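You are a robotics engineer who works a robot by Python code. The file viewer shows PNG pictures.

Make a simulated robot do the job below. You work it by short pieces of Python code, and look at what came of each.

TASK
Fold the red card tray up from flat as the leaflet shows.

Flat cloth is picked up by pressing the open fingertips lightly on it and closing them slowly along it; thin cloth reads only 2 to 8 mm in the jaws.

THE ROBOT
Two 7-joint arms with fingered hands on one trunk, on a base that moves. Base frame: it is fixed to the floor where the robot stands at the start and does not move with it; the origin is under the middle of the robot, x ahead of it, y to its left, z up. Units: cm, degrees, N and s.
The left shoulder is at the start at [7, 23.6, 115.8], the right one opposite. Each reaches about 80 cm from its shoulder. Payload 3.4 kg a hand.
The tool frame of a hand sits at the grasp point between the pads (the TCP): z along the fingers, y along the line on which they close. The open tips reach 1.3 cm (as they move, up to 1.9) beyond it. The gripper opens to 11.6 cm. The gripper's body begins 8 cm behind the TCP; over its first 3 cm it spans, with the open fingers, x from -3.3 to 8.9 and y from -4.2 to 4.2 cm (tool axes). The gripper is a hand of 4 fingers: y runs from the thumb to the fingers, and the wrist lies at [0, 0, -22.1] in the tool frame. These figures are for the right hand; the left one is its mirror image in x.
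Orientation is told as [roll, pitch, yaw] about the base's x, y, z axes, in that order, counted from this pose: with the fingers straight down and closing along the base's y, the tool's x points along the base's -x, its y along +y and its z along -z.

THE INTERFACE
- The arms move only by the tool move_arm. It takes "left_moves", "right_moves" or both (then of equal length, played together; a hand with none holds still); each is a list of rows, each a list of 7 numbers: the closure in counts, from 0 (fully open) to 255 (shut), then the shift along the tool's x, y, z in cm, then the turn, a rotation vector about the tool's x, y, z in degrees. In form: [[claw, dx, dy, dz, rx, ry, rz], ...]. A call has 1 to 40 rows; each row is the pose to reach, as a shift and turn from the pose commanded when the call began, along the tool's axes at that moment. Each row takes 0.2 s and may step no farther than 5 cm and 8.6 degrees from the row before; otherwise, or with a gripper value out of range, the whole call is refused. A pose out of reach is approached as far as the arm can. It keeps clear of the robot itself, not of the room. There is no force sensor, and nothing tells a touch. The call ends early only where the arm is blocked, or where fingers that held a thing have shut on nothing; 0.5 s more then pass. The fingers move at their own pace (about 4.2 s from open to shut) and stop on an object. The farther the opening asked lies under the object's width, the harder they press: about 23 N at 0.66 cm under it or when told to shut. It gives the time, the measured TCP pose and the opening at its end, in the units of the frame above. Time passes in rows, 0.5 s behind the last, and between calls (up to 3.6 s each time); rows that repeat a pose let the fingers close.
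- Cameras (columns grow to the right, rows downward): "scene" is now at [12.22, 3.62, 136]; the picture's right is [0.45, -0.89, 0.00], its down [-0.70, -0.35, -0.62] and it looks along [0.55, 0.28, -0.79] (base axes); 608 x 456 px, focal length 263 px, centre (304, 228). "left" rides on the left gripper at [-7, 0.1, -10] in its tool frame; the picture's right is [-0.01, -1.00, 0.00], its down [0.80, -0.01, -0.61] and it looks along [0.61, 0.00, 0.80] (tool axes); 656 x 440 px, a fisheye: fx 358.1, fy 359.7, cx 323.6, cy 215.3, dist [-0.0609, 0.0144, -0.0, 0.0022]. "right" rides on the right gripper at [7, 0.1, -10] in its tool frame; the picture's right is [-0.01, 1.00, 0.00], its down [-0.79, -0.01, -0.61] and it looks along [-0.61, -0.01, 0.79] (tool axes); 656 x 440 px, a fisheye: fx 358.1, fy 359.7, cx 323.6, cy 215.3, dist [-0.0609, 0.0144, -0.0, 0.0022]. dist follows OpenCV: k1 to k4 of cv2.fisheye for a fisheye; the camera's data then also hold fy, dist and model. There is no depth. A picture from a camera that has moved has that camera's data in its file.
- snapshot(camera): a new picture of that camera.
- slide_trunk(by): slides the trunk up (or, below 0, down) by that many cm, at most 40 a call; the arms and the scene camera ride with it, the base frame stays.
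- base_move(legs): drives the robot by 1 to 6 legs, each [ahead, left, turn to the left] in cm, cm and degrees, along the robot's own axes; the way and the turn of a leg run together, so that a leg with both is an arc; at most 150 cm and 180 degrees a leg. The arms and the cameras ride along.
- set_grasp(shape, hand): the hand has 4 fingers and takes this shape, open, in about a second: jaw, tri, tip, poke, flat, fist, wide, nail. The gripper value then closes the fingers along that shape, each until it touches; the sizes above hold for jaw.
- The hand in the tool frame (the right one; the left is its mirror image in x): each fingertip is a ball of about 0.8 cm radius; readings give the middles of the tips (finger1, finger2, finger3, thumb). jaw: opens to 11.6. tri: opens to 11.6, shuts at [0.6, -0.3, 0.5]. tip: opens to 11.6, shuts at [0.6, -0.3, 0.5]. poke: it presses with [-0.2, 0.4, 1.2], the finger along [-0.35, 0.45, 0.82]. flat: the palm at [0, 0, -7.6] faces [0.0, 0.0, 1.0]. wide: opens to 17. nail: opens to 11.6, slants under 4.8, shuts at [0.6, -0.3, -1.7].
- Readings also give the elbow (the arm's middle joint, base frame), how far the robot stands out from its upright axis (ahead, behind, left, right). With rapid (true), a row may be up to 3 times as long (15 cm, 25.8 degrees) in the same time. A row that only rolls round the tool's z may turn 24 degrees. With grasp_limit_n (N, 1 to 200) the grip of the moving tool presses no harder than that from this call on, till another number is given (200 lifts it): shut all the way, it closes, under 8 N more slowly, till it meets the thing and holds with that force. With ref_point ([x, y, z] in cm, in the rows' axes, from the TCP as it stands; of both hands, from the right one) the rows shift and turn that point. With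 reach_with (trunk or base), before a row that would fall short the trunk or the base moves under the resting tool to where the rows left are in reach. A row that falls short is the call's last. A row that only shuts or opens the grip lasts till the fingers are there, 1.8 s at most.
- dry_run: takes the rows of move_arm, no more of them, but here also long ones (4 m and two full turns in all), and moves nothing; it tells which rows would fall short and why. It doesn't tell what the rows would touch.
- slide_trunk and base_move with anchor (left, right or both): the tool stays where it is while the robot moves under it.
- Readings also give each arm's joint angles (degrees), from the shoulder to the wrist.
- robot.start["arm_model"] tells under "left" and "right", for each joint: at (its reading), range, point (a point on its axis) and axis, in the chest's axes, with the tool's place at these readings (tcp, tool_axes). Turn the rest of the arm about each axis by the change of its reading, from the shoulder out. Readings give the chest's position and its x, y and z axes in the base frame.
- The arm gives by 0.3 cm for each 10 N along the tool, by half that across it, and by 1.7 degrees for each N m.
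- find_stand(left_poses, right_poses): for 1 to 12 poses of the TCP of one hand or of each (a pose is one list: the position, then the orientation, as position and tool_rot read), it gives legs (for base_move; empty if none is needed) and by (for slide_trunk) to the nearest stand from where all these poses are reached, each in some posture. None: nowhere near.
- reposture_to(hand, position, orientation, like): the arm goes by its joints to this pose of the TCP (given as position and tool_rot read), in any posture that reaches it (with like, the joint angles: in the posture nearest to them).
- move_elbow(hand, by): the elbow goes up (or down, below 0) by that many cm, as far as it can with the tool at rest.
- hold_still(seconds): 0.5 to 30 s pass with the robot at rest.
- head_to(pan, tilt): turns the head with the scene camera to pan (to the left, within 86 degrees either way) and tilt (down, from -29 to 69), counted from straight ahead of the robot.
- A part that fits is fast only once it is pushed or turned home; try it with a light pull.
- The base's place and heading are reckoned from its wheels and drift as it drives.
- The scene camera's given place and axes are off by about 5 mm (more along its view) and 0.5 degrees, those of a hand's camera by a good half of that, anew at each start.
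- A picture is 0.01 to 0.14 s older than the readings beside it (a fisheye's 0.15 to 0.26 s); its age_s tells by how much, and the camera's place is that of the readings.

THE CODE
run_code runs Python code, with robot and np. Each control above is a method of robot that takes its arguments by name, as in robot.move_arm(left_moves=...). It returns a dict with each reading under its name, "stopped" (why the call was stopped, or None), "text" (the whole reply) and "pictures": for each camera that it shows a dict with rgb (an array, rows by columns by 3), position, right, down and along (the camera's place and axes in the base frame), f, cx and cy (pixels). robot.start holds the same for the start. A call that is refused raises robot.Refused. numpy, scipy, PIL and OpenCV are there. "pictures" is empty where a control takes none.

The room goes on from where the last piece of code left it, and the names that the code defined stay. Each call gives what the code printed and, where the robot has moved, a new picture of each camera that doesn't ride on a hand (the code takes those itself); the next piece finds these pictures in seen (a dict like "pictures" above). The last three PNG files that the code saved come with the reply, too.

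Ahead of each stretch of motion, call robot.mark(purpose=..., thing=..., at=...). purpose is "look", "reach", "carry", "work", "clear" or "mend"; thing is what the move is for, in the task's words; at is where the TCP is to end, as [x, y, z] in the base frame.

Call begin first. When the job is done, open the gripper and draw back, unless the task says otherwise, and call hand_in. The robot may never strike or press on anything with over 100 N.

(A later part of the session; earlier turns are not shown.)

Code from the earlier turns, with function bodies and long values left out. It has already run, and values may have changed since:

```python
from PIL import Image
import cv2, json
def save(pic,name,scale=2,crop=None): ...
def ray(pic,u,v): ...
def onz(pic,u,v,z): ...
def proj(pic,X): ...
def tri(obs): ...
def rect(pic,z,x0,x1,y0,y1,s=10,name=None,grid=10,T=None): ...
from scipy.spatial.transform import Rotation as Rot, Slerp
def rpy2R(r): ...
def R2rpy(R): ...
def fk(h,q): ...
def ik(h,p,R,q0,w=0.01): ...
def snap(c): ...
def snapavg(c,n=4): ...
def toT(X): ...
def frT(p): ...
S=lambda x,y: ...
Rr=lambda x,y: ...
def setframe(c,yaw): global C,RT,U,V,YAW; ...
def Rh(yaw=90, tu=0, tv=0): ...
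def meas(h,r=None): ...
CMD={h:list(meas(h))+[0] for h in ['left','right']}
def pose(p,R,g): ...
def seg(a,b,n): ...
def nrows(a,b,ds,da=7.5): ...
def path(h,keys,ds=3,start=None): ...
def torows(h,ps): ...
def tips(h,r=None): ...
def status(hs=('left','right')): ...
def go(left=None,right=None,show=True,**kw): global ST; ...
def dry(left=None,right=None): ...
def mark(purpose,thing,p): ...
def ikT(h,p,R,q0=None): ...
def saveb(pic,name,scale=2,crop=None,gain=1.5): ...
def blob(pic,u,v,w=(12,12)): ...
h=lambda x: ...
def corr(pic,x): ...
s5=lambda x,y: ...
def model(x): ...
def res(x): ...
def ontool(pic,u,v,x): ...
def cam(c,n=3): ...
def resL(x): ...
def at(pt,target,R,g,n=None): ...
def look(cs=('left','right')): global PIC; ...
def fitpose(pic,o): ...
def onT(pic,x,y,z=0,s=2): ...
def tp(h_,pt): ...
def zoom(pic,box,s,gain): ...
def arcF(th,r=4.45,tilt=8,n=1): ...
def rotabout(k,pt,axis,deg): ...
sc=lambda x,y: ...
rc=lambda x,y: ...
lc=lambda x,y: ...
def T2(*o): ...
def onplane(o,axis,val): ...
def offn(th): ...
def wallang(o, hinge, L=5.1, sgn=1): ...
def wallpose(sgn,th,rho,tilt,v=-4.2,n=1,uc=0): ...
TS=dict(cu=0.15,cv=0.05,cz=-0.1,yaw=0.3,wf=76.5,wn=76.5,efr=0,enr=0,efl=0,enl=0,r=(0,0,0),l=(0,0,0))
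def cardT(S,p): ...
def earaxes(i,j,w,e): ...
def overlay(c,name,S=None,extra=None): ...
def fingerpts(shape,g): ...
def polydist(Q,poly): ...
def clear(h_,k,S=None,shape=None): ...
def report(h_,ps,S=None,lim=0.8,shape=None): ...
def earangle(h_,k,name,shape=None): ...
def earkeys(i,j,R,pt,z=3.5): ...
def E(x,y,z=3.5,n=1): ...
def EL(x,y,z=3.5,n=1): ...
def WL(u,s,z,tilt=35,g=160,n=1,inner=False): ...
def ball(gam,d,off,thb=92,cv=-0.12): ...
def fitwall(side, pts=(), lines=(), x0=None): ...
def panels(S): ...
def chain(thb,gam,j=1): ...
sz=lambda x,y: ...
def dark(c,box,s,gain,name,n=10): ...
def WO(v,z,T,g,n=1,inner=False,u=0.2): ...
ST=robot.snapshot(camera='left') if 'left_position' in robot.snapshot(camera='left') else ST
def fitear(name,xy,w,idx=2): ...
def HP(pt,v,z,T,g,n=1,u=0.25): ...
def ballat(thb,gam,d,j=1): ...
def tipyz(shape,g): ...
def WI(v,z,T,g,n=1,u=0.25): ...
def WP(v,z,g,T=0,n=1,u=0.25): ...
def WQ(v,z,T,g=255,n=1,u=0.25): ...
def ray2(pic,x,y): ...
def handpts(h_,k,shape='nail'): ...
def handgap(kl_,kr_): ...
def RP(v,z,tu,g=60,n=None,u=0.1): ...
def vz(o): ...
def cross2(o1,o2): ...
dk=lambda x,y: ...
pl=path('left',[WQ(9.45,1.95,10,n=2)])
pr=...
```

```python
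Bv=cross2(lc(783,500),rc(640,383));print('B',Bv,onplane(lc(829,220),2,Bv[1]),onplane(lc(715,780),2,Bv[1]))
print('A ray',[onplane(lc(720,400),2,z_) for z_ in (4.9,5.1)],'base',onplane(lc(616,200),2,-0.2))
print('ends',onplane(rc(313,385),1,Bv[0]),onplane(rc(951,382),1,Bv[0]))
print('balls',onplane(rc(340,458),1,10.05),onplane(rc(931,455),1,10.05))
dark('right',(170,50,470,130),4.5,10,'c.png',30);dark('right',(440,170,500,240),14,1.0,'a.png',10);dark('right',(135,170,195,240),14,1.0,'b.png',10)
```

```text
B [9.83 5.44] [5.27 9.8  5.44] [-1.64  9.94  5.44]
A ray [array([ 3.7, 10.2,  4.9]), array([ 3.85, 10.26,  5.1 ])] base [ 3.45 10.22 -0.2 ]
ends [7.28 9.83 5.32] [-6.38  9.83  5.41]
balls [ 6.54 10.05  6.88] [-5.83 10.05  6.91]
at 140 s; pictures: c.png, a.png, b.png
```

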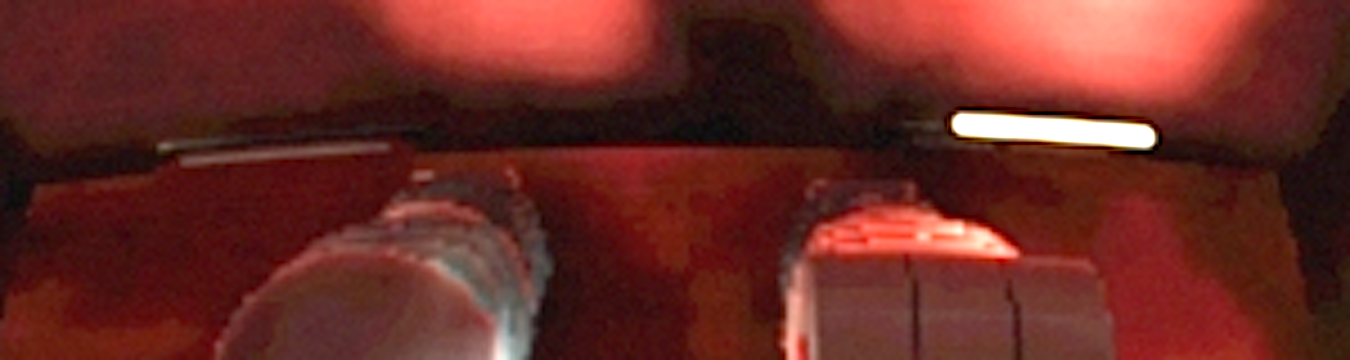

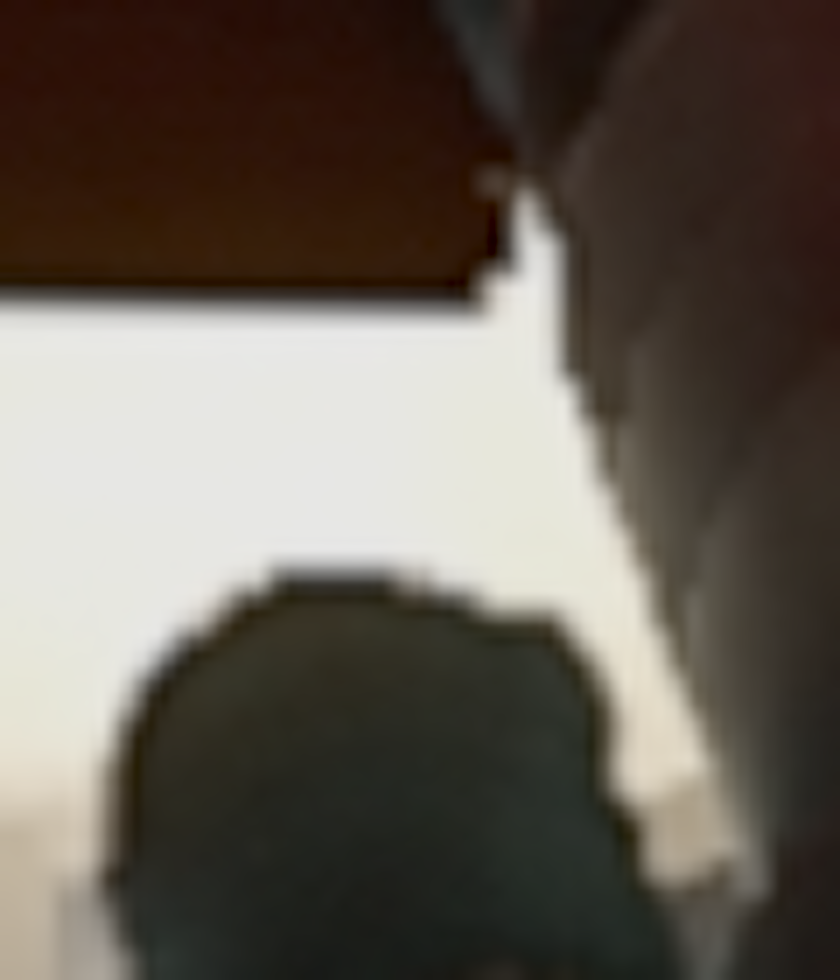

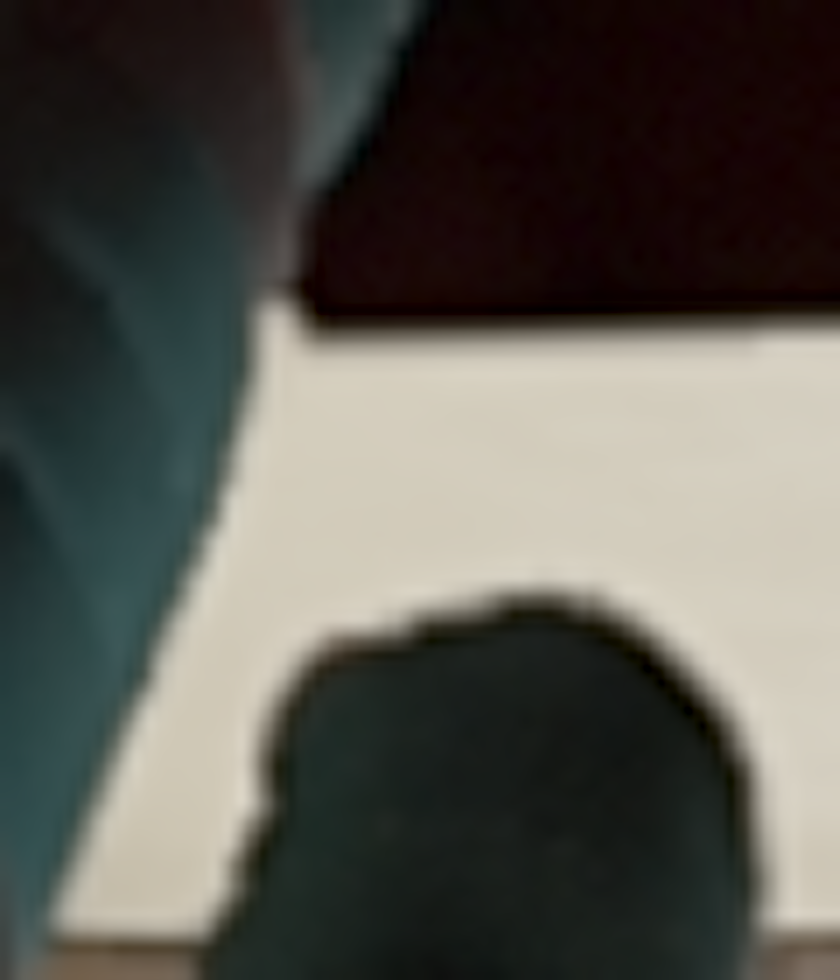

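```python
def RP(v,z,tu=40,g=12,n=1,u=0.2,yaw=88.8): return at([-1.9,0,0.5],[u,v,z],Rot.from_euler('z',yaw-90,degrees=True).as_matrix()@Rh(90,tu),g,n)
pr=path('right',[RP(10.05,6.2),RP(10.03,5.7),RP(10.03,5.2)])
mark('work','rim of the left end wall of the card tray',pr[-1][0])
go(right=pr);status(['left'])
look(['left','right']);dark('right',(170,60,470,150),4.5,10,'c.png',30)
print([l_ for l_ in ST['text'].split('\n') if not l_.startswith(('left','right','chest'))])
```

```text
t 141.0 stopped None
right T [0.39 8.   4.35] err [ 0.23 -0.26 -0.01] rot err [ 0.31  0.22 -0.04] gap 11.0 g 12.0 q [  69.   29.  -94.   96.   86.  -40. -115.] elbow [-11.69 -33.72  28.57]
   tips tool [[1.93, 6.33, 0.5], [-1.9, 6.43, 0.39], [-1.92, -6.41, 0.42], [1.86, -6.46, 0.37]]  tray [[-5.97, 6.99, 2.75], [-5.99, 9.84, 5.31], [6.84, 9.59, 5.25], [6.82, 6.68, 2.84]]
t 141.0 stopped None
left T [ 0.22  9.96 -0.31] err [-0.03 -0.08 -0.1 ] rot err [-0.2   0.1  -0.14] gap 0.86 g 255.0 q [  73.   37.  -97.   98. -101.   66.  -30.] elbow [-16.26  38.34  30.19]
   tips tool [[-1.91, 0.81, -2.13], [1.9, 0.79, -2.09], [1.97, -1.09, -2.12], [-1.88, -1.11, -1.96]]  tray [[2.13, 11.13, 1.64], [-1.68, 11.11, 1.61], [-1.75, 9.26, 1.98], [2.1, 9.21, 1.82]]
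['clock: 141.0', 'trunk travel left (down, up): [-66.5, 27.5]', 'robot x, y, heading: [3.35, 9.21, 12.8]', 'stands out: [54.2, 26.3, 44.3, 40.6]', 'head pan, tilt: [0.1, 59.9]']
at 141 s; pictures: scene, a.png, b.png, c.png
```

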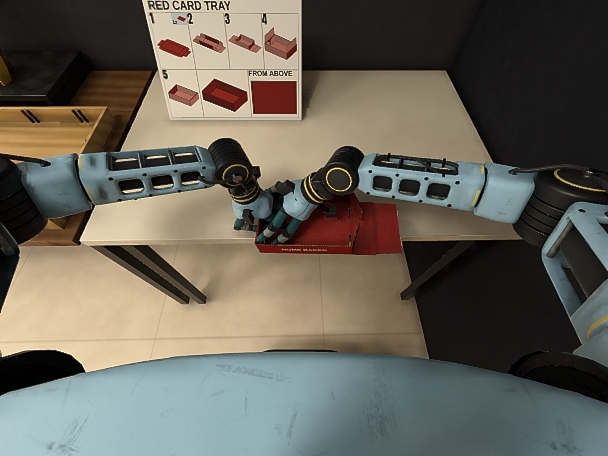

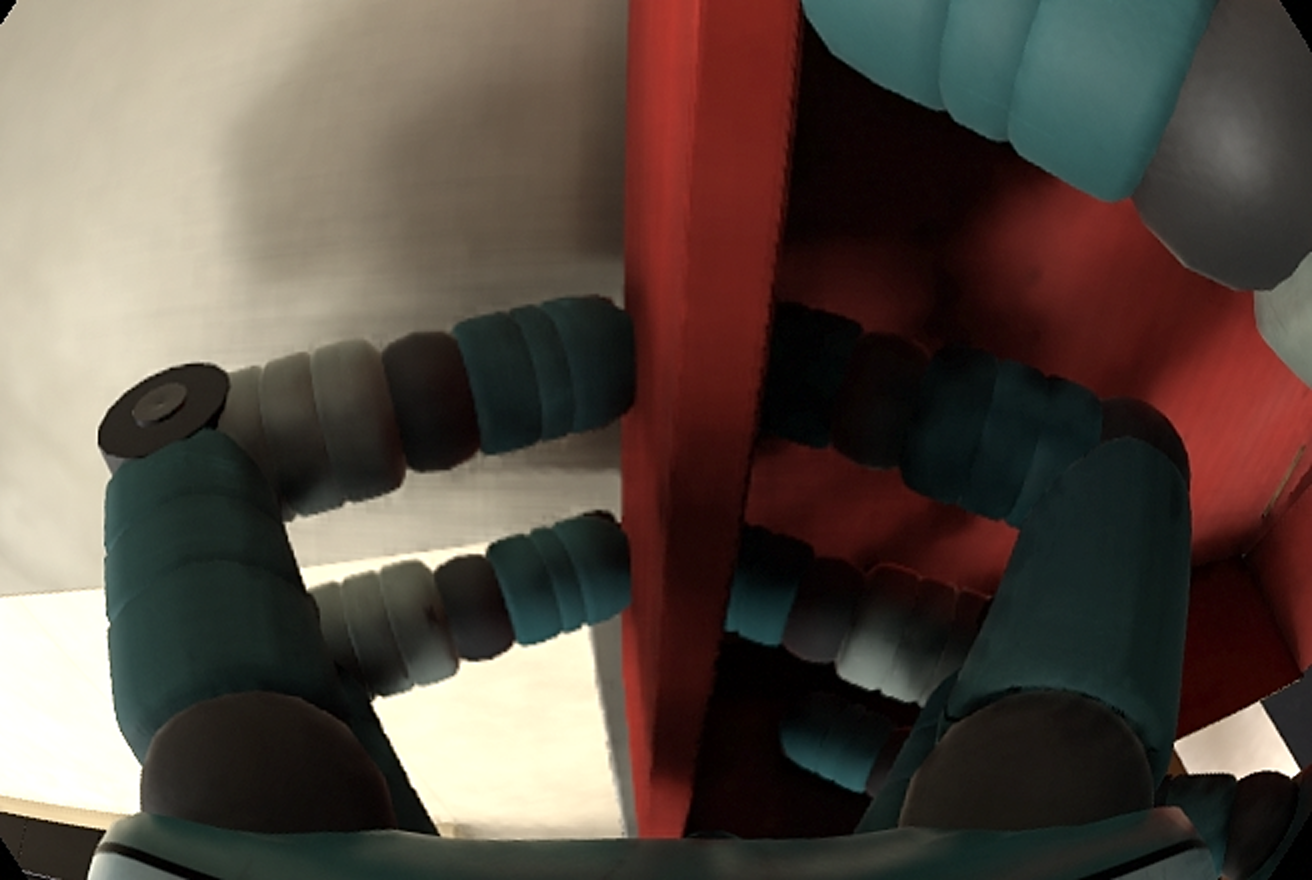

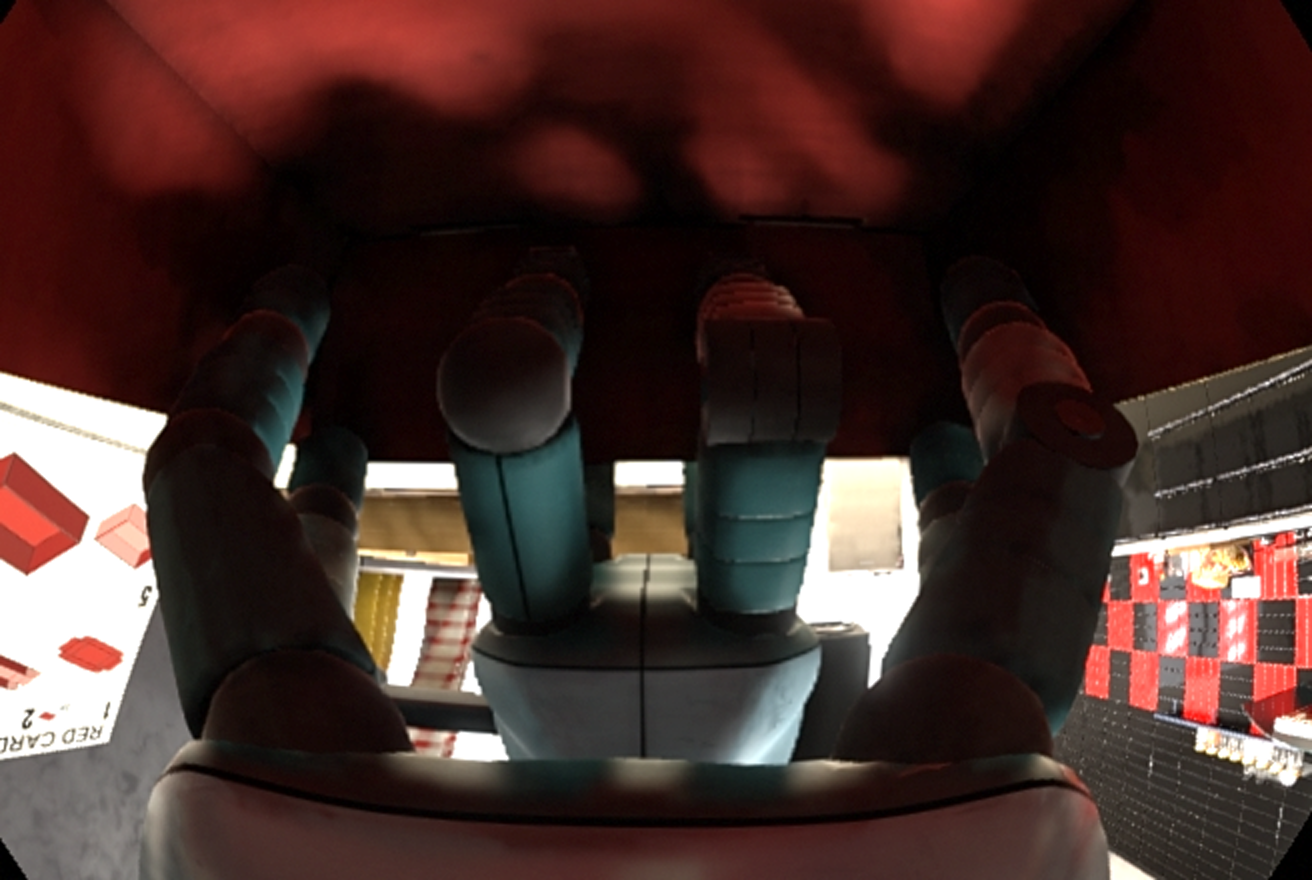

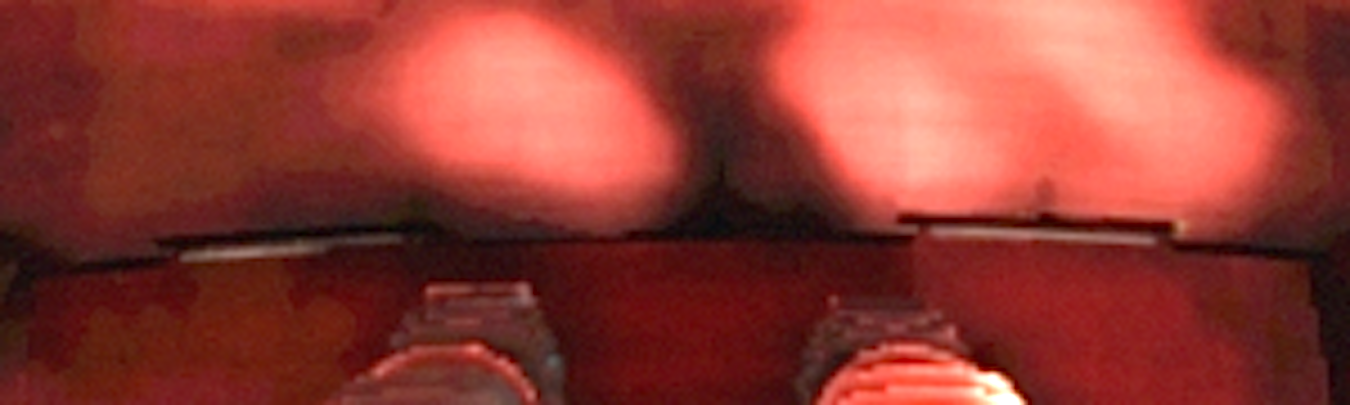

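```python
TS.update(cu=0.15,cv=-0.15,yaw=-0.8,wf=86,wn=86,l=(90,65,115))
UP=[1.9,6.4,0.45];LO=[1.9,-6.4,0.45]
def RU(v,z,tu,n=1,u=5.75): return at(UP,[u,v,z],Rh(0,tu),12,n)
ks=[pose([0.35,7.0,5.1],Rh(89,40),12)+[1],pose([0.35,4.8,7.2],Rh(88,37),12)+[1],pose([0.5,2.0,9.0],Rh(84,33),12)+[1],pose([1.3,0.0,9.8],Rh(77,31),12)+[1],
    pose([4.0,-1.5,10.0],Rh(46,27),12)+[4],pose([6.8,0.5,9.8],Rh(15,26),12)+[4],pose([7.5,1.9,9.0],Rh(7,26),12)+[1],pose([7.65,3.1,7.2],Rh(0,26),12)+[1],RU(9.85,7.6,26),RU(10.05,6.45,26)]
pr=path('right',ks)
report('right',pr,lim=0.9);print([handgap(CMD['left'],k_) for k_ in pr])
q_=None
for k_ in pr[::2]+[pr[-1]]:
    q_,e_1,J_=ikT('right',toT(k_[0]),RT.T@k_[1],q_);print(q_.round(),round(e_1,2),J_[3].round())
dry(right=pr)
```

```text
0 [0.35 7.   5.1 ] 12 {'wf': (0.11, 3), 'efl': (0.89, 2), 'wn': (0.29, 0), 'rl': (0.41, 2), 'il': (0.41, 2)}
1 [0.35 4.8  7.2 ] 12 {'wf': (0.37, 3), 'wn': (0.65, 0)}
2 [0.5 2.  9. ] 12 {}
3 [1.3 0.  9.8] 12 {}
4 [ 1.98 -0.38  9.85] 12 {}
5 [ 2.65 -0.75  9.9 ] 12 {}
6 [ 3.32 -1.12  9.95] 12 {}
7 [ 4.  -1.5 10. ] 12 {}
8 [ 4.7  -1.    9.95] 12 {}
9 [ 5.4 -0.5  9.9] 12 {'wf': (0.88, 3)}
10 [ 6.1  -0.    9.85] 12 {'wf': (0.87, 3)}
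11 [6.8 0.5 9.8] 12 {}
12 [7.5 1.9 9. ] 12 {'wf': (0.56, 3)}
13 [7.65 3.1  7.2 ] 12 {}
14 [7.65 3.9  5.2 ] 12 {'wf': (0.8, 3)}
15 [7.65 4.1  4.05] 12 {'floor': (0.04, 3), 'wf': (0.72, 3), 'efl': (0.74, 0), 'ol': (0.45, 0), 'rl': (0.17, 0), 'il': (0.17, 0), 'table': (0.3, 2)}
[(1.57, 5, 1), (2.34, 5, 1), (3.59, 5, 1), (4.27, 5, 1), (3.67, 5, 1), (3.36, 5, 1), (3.35, 5, 1), (3.27, 5, 1), (2.41, 5, 1), (1.88, 5, 1), (2.19, 5, 1), (1.43, 5, 0), (0.8, 5, 0), (0.57, 4, 0), (0.71, 4, 0), (1.13, 4, 0)]
[  70.   30.  -93.   96.   89.  -42. -117.] 0.0 [-12. -34.  29.]
[  77.   37.  -92.  104.   91.  -52. -109.] 0.01 [-12. -37.  32.]
[ 79.  39. -92. 103.  93. -56. -97.] 0.0 [-12. -38.  33.]
[ 80.  38. -92.  99.  94. -58. -83.] 0.0 [-12. -38.  34.]
[ 81.  35. -93.  95.  96. -60. -70.] 0.0 [-11. -37.  34.]
[ 82.  32. -93.  90.  97. -60. -56.] 0.0 [-11. -35.  34.]
[ 81.  26. -93.  83.  97. -60. -42.] 0.0 [-10. -32.  34.]
[ 78.  21. -95.  77.  96. -56. -36.] 0.0 [-10. -30.  32.]
[ 77.  20. -96.  76.  95. -55. -36.] 0.0 [-10. -30.  31.]
every row is in reach
right fingertips at the last pose, as now bent (base frame): [[50.4, 28.4, 84.7], [54.1, 29.1, 84.9], [56.0, 17.7, 79.2], [52.4, 17.1, 79.2]]
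at 141 s; pictures: scene
```

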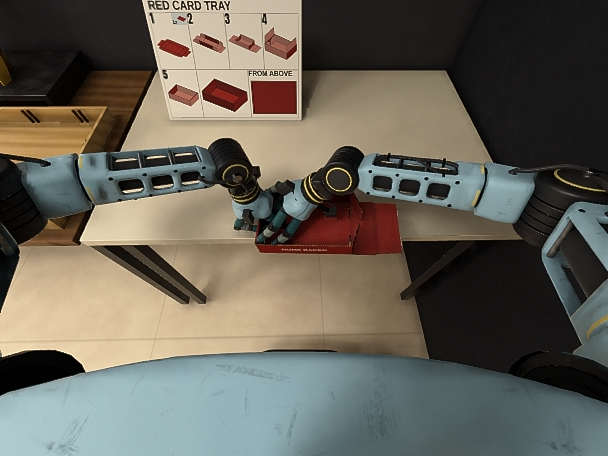

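```python
ks=[pose([0.3,7.0,5.1],Rh(89,40),12)+[1],pose([0.3,4.8,7.3],Rh(88,37),12)+[1],pose([0.5,2.0,9.1],Rh(84,33),12)+[1],pose([1.3,0.0,10.0],Rh(77,31),12)+[1],
    pose([4.0,-1.5,10.3],Rh(46,27),12)+[4],pose([6.9,0.3,10.1],Rh(14,26),12)+[4],pose([7.4,1.5,9.2],Rh(6,26),12)+[1],pose([7.6,2.7,7.2],Rh(0,26),12)+[1],RU(9.65,7.6,26,u=5.7),RU(10.05,6.5,26,u=5.7)]
pr=path('right',ks)
mark('mend','rim of the left end wall of the card tray',pr[-1][0])
go(right=pr);status(['left'])
look(['left','right','scene'])
```

```text
t 144.7 stopped None
right T [7.42 4.02 4.02] err [-0.18 -0.08 -0.08] rot err [-0.1   0.2  -0.14] gap 11.03 g 12.0 q [ 78.  21. -97.  78.  97. -54. -35.] elbow [ -9.75 -30.2   31.65]
   tips tool [[1.93, 6.33, 0.5], [-1.9, 6.32, 0.51], [-1.87, -6.39, 0.48], [1.86, -6.46, 0.37]]  tray [[5.51, 9.94, 6.35], [9.34, 9.92, 6.32], [9.26, -1.52, 0.79], [5.53, -1.63, 0.88]]
t 144.7 stopped None
left T [ 0.16  9.93 -0.14] err [-0.09 -0.11  0.07] rot err [-0.1   0.1  -0.24] gap 0.86 g 255.0 q [  73.   36.  -97.   98. -101.   66.  -30.] elbow [-16.22  38.25  30.09]
   tips tool [[-1.91, 0.81, -2.13], [1.9, 0.79, -2.09], [1.94, -1.01, -1.99], [-1.88, -1.11, -1.96]]  tray [[2.08, 11.09, 1.82], [-1.73, 11.08, 1.79], [-1.78, 9.29, 2.0], [2.04, 9.17, 1.98]]
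at 145 s; pictures: scene, a.png, b.png, c.png
```

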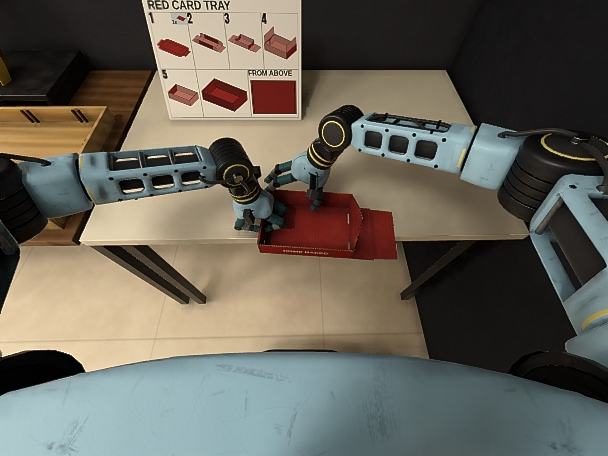

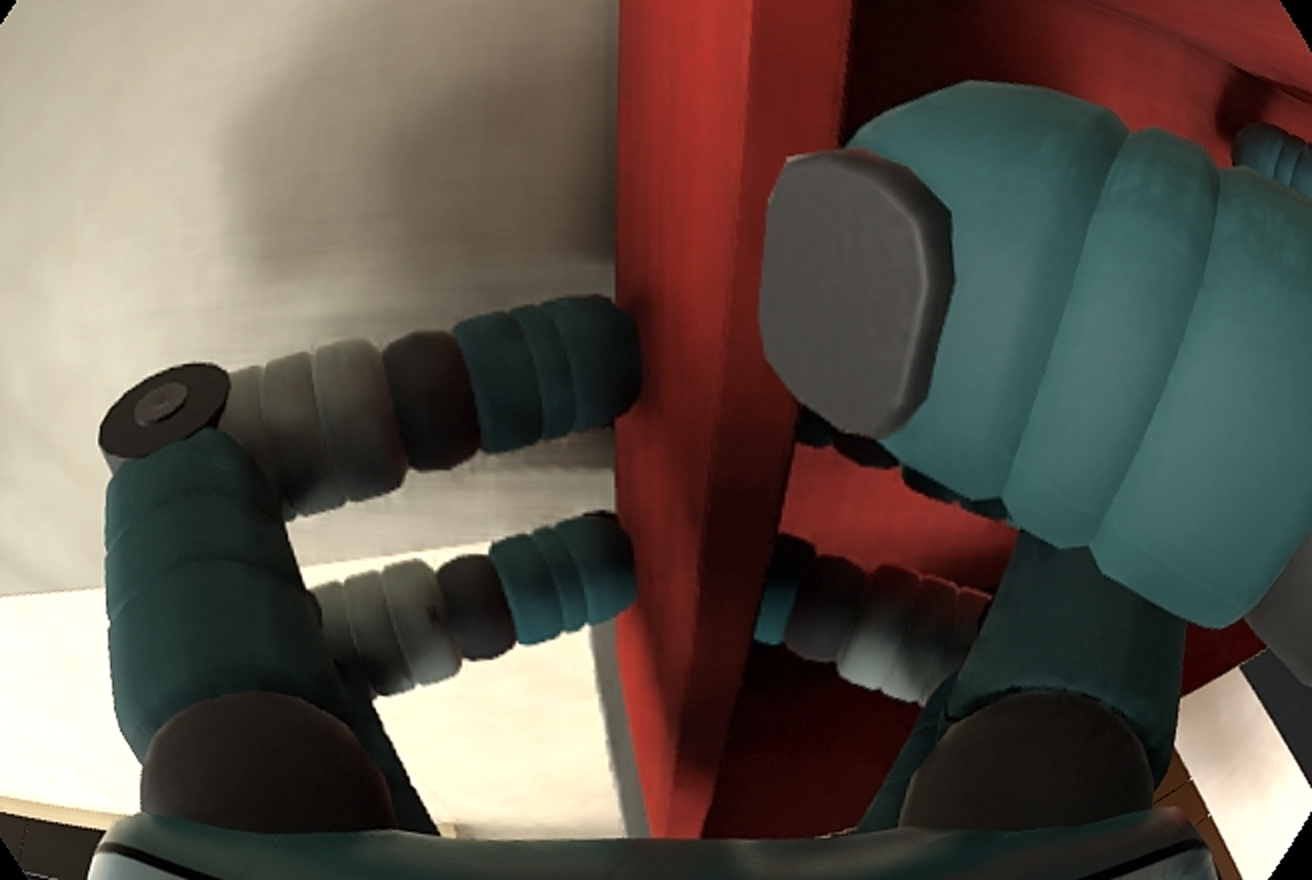

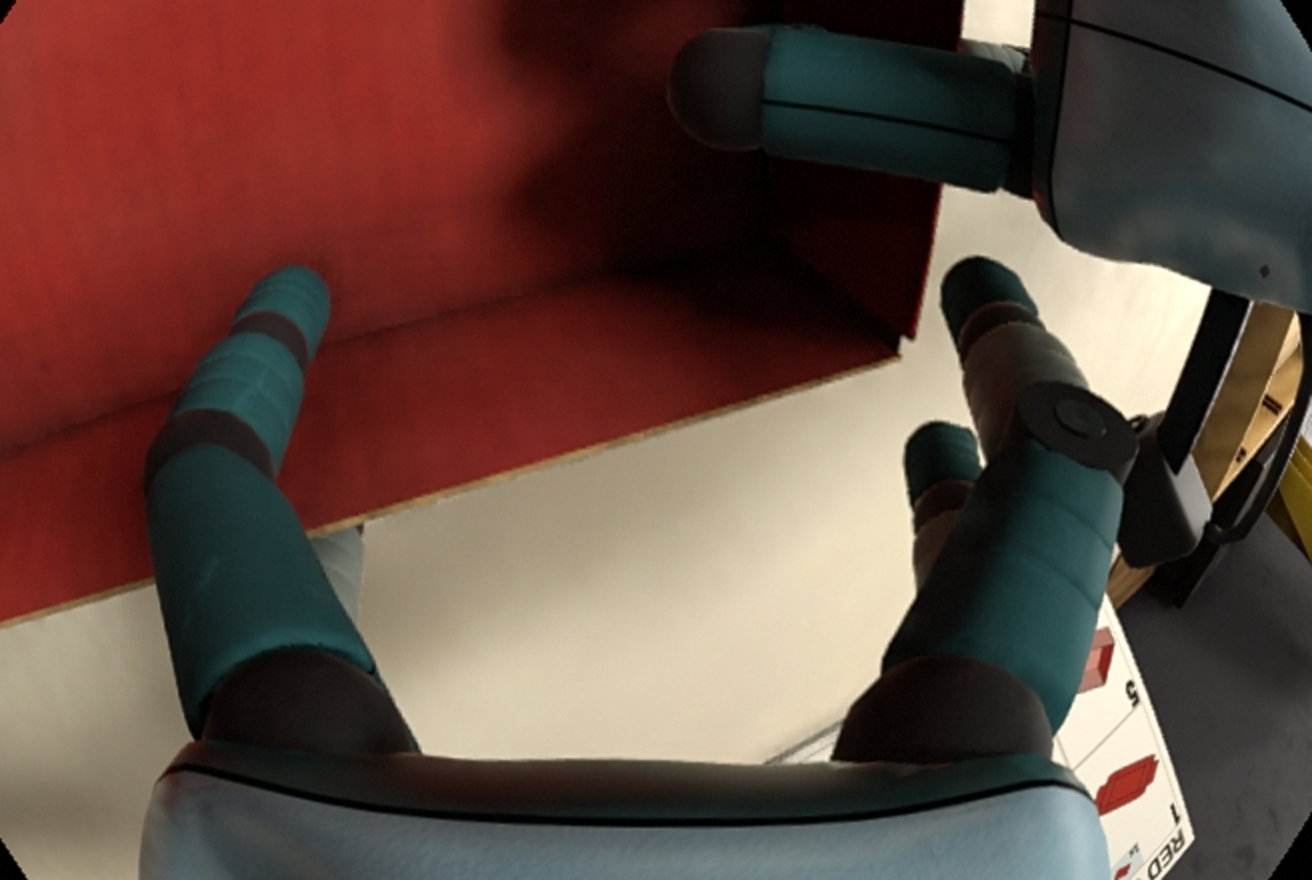

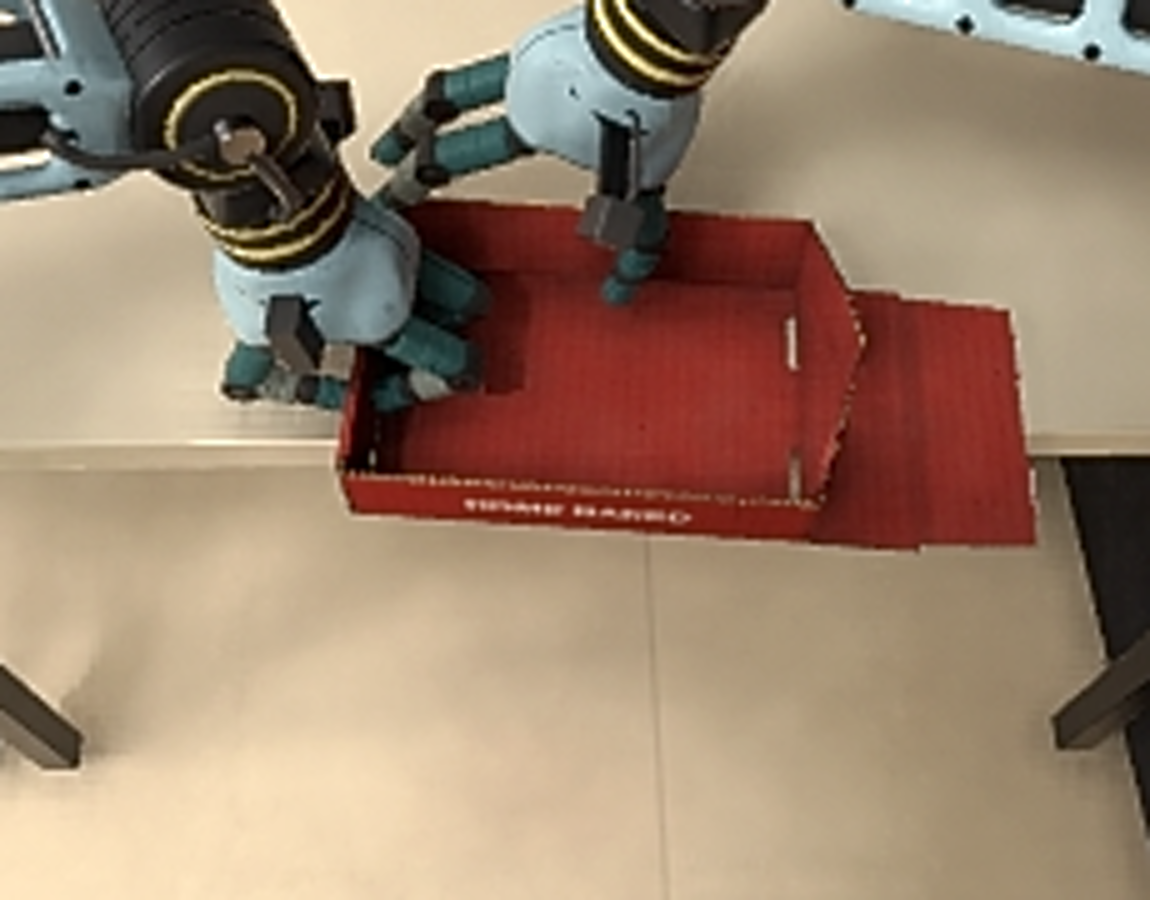

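```python
print('B',cross2(lc(838,145),rc(927,280)),'ball',T2(lc(985,275),rc(981,296)))
print('A ray',[onplane(lc(741,145),2,z_) for z_ in (4.9,5.1)],'base',onplane(lc(618,100),2,-0.2))
print('far wall corner',onplane(rc(899,357),2,4.9),'rim end',onplane(rc(915,338),2,5.3))
dark('right',(350,70,500,200),7,6,'a.png',30);dark('right',(425,140,485,200),16,2,'b.png',30)
```

```text
B [9.69 5.28] ball (array([5.43, 9.59, 6.72]), 0.0)
A ray [array([ 5.46, 10.16,  4.9 ]), array([ 5.52, 10.23,  5.1 ])] base [ 4.76 10.18 -0.2 ]
far wall corner [7.77 9.73 4.9 ] rim end [7.08 9.64 5.3 ]
at 145 s; pictures: a.png, b.png
```

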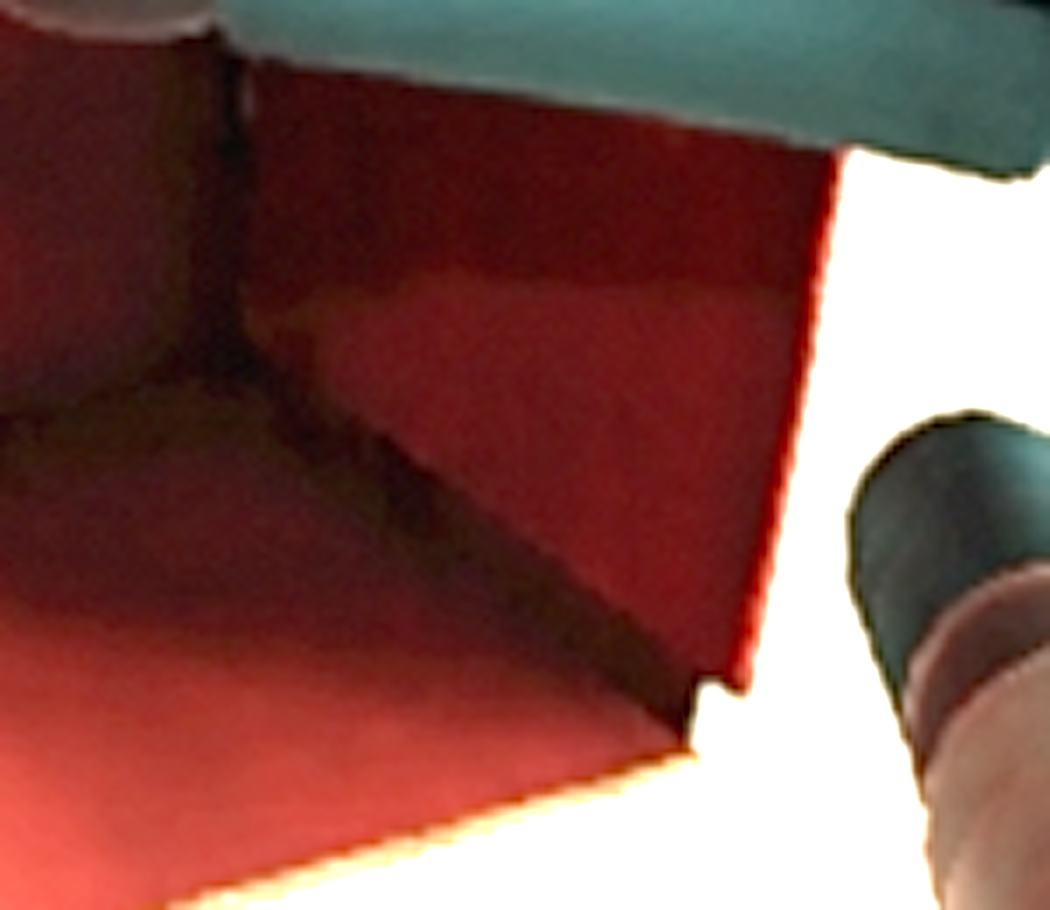

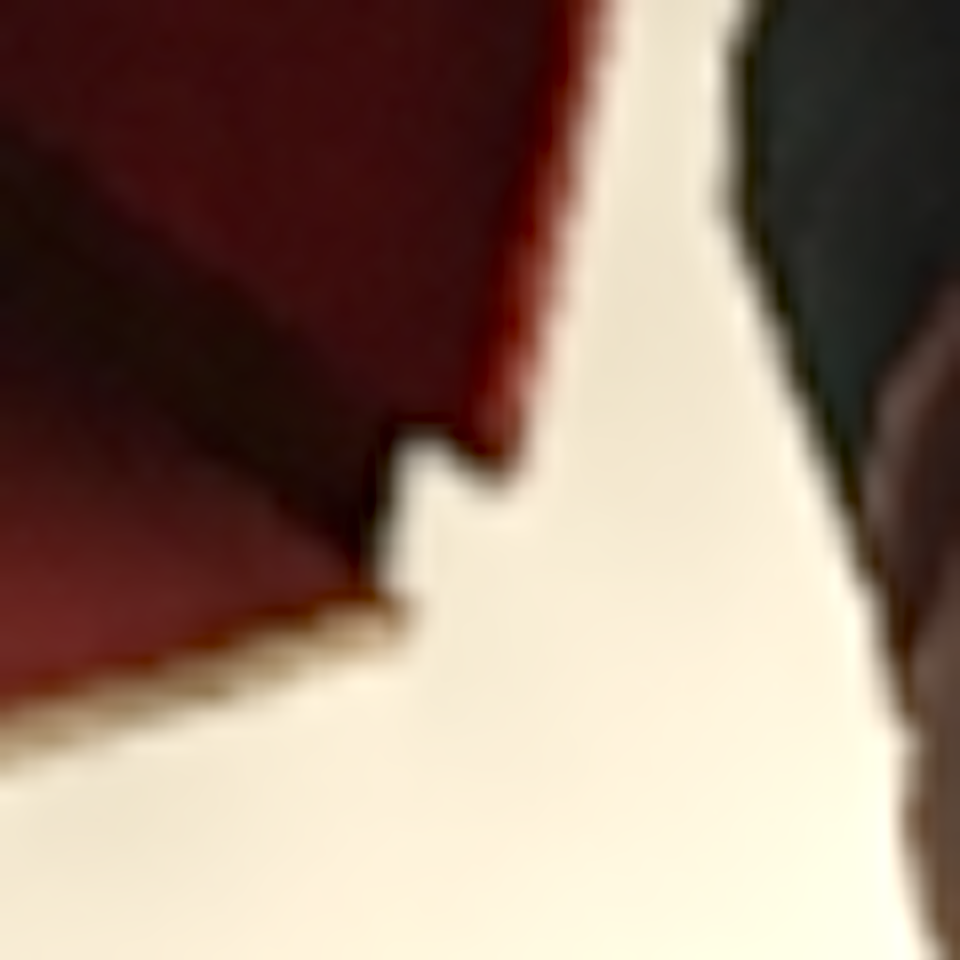

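```python
def balls(c,name,gain=1.5):
    pic=PIC[c];im=(255*np.clip(pic['rgb']/255*gain,0,1)**0.85).astype(np.uint8);im=cv2.resize(im,None,fx=2,fy=2,interpolation=cv2.INTER_CUBIC)
    for h_ in ('left','right'):
        for p_ in tips(h_):
            X_=frT(p_);d_=X_-pic['position'];D_=np.linalg.norm(d_);d_/=D_
            if d_@pic['along']<0.2: continue
            a1=np.cross(d_,[0,0,1.]);a1/=np.linalg.norm(a1);a2=np.cross(d_,a1);rr_=0.8/np.sqrt(1-(0.8/D_)**2)
            t_=np.linspace(0,2*np.pi,50)[:,None];uv=(proj(pic,X_+rr_*(np.cos(t_)*a1+np.sin(t_)*a2))+0.5)*2-0.5
            cv2.polylines(im,[np.round(uv*16).astype(np.int32)],True,(255,255,0),1,cv2.LINE_AA,4)
    Image.fromarray(im).save(name)
balls('left','a.png');balls('right','b.png')
```

```text
at 145 s; pictures: a.png, b.png
```

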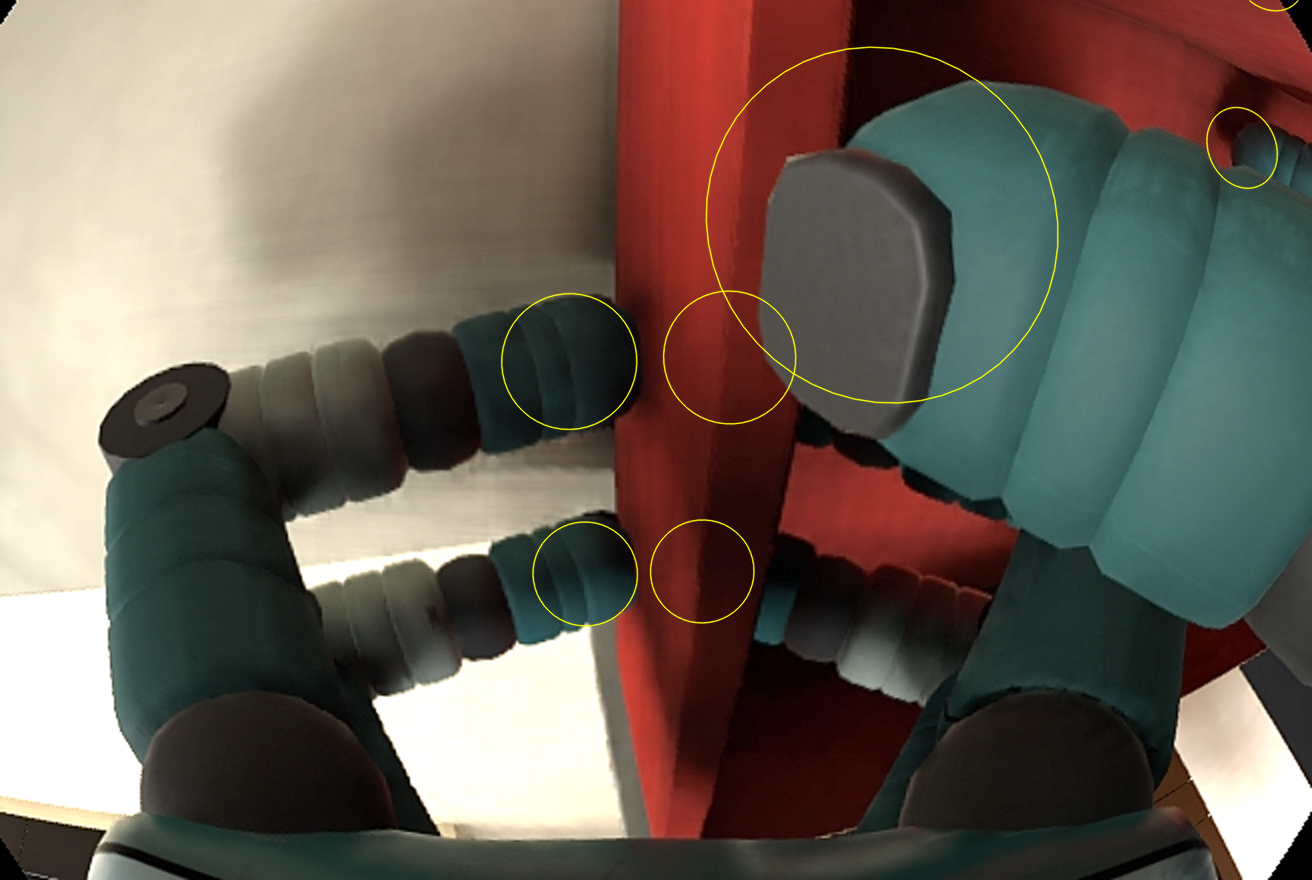

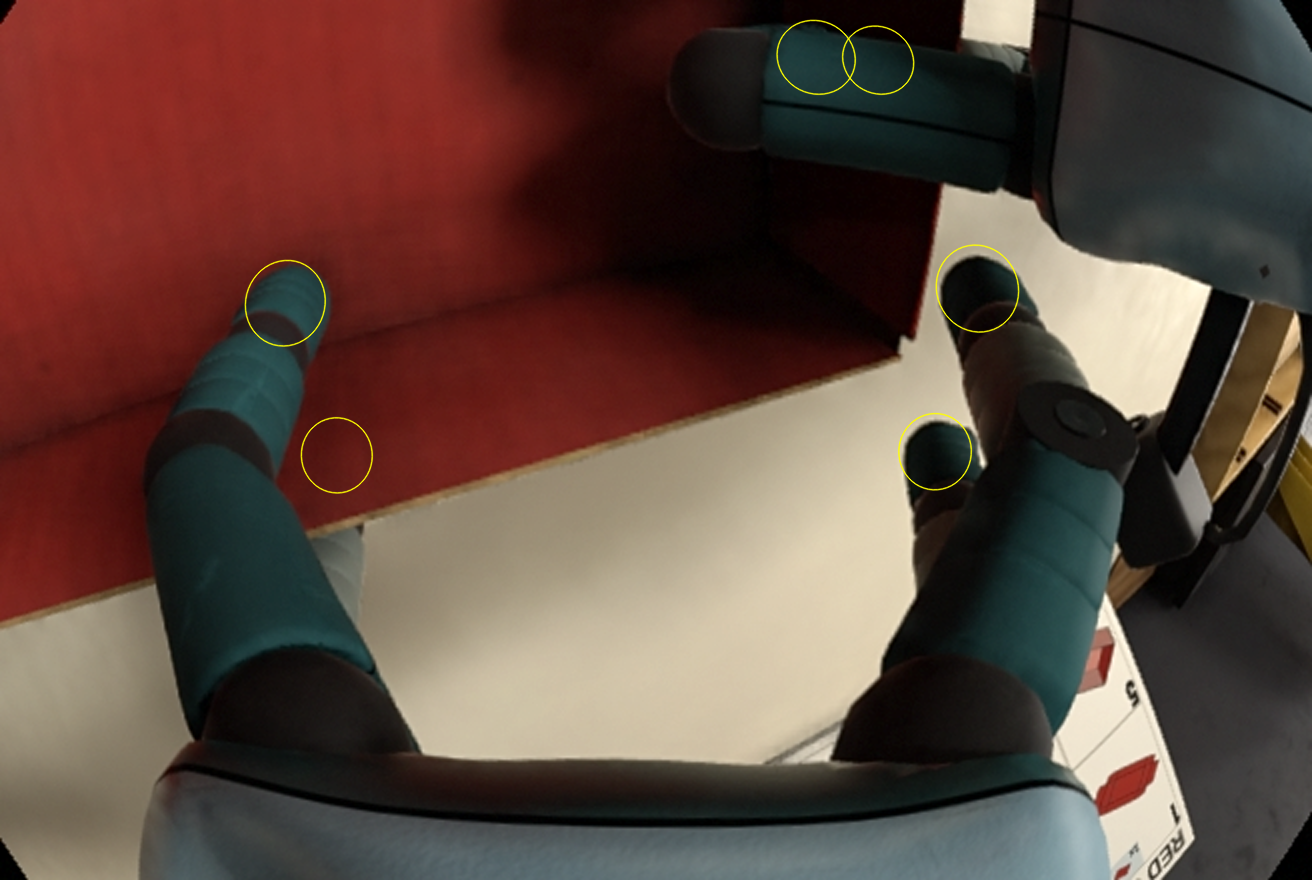

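```python
lo0=toT(CMD['right'][0]+CMD['right'][1]@np.array(LO));print(lo0)
def RL_(dv,z,tu,n=1): return at(LO,[5.7,lo0[1]+dv,z],Rh(0,tu),12,n)
pr=path('right',[RL_(0.17,0.6,25),RL_(0.12,0.35,23),RL_(0.05,0.2,21)])
mark('work','rim of the left end wall of the card tray',pr[-1][0])
go(right=pr);status(['left'])
look(['left','right']);dark('right',(350,70,500,200),7,6,'c.png',30)
print([l_ for l_ in ST['text'].split('\n') if not l_.startswith(('left','right','chest'))])
```

```text
[ 5.7  -1.45  0.89]
t 145.9 stopped None
right T [7.56 4.45 3.35] err [-0.04  0.04  0.44] rot err [-0.2   0.3  -0.34] gap 10.98 g 12.0 q [ 79.  16. -99.  73.  95. -58. -33.] elbow [ -9.09 -28.    31.97]
   tips tool [[1.91, 6.61, 0.29], [-1.9, 6.32, 0.51], [-1.87, -6.39, 0.48], [1.87, -6.3, 0.49]]  tray [[5.7, 10.74, 5.44], [9.51, 10.53, 5.11], [9.38, -1.36, 0.63], [5.65, -1.25, 0.67]]
t 145.9 stopped None
left T [ 0.15  9.95 -0.14] err [-0.1  -0.09  0.07] rot err [-0.1   0.1  -0.14] gap 0.86 g 255.0 q [  73.   36.  -97.   98. -101.   66.  -30.] elbow [-16.09  38.02  30.28]
   tips tool [[-1.91, 0.81, -2.13], [1.9, 0.79, -2.09], [1.94, -1.01, -1.99], [-1.88, -1.11, -1.96]]  tray [[2.07, 11.11, 1.82], [-1.74, 11.1, 1.79], [-1.78, 9.31, 2.0], [2.04, 9.19, 1.98]]
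['clock: 145.9', 'trunk travel left (down, up): [-66.5, 27.5]', 'robot x, y, heading: [3.35, 9.21, 12.8]', 'stands out: [56.4, 26.3, 44.2, 35.6]', 'head pan, tilt: [0.1, 59.9]']
at 146 s; pictures: scene, a.png, b.png, c.png
```

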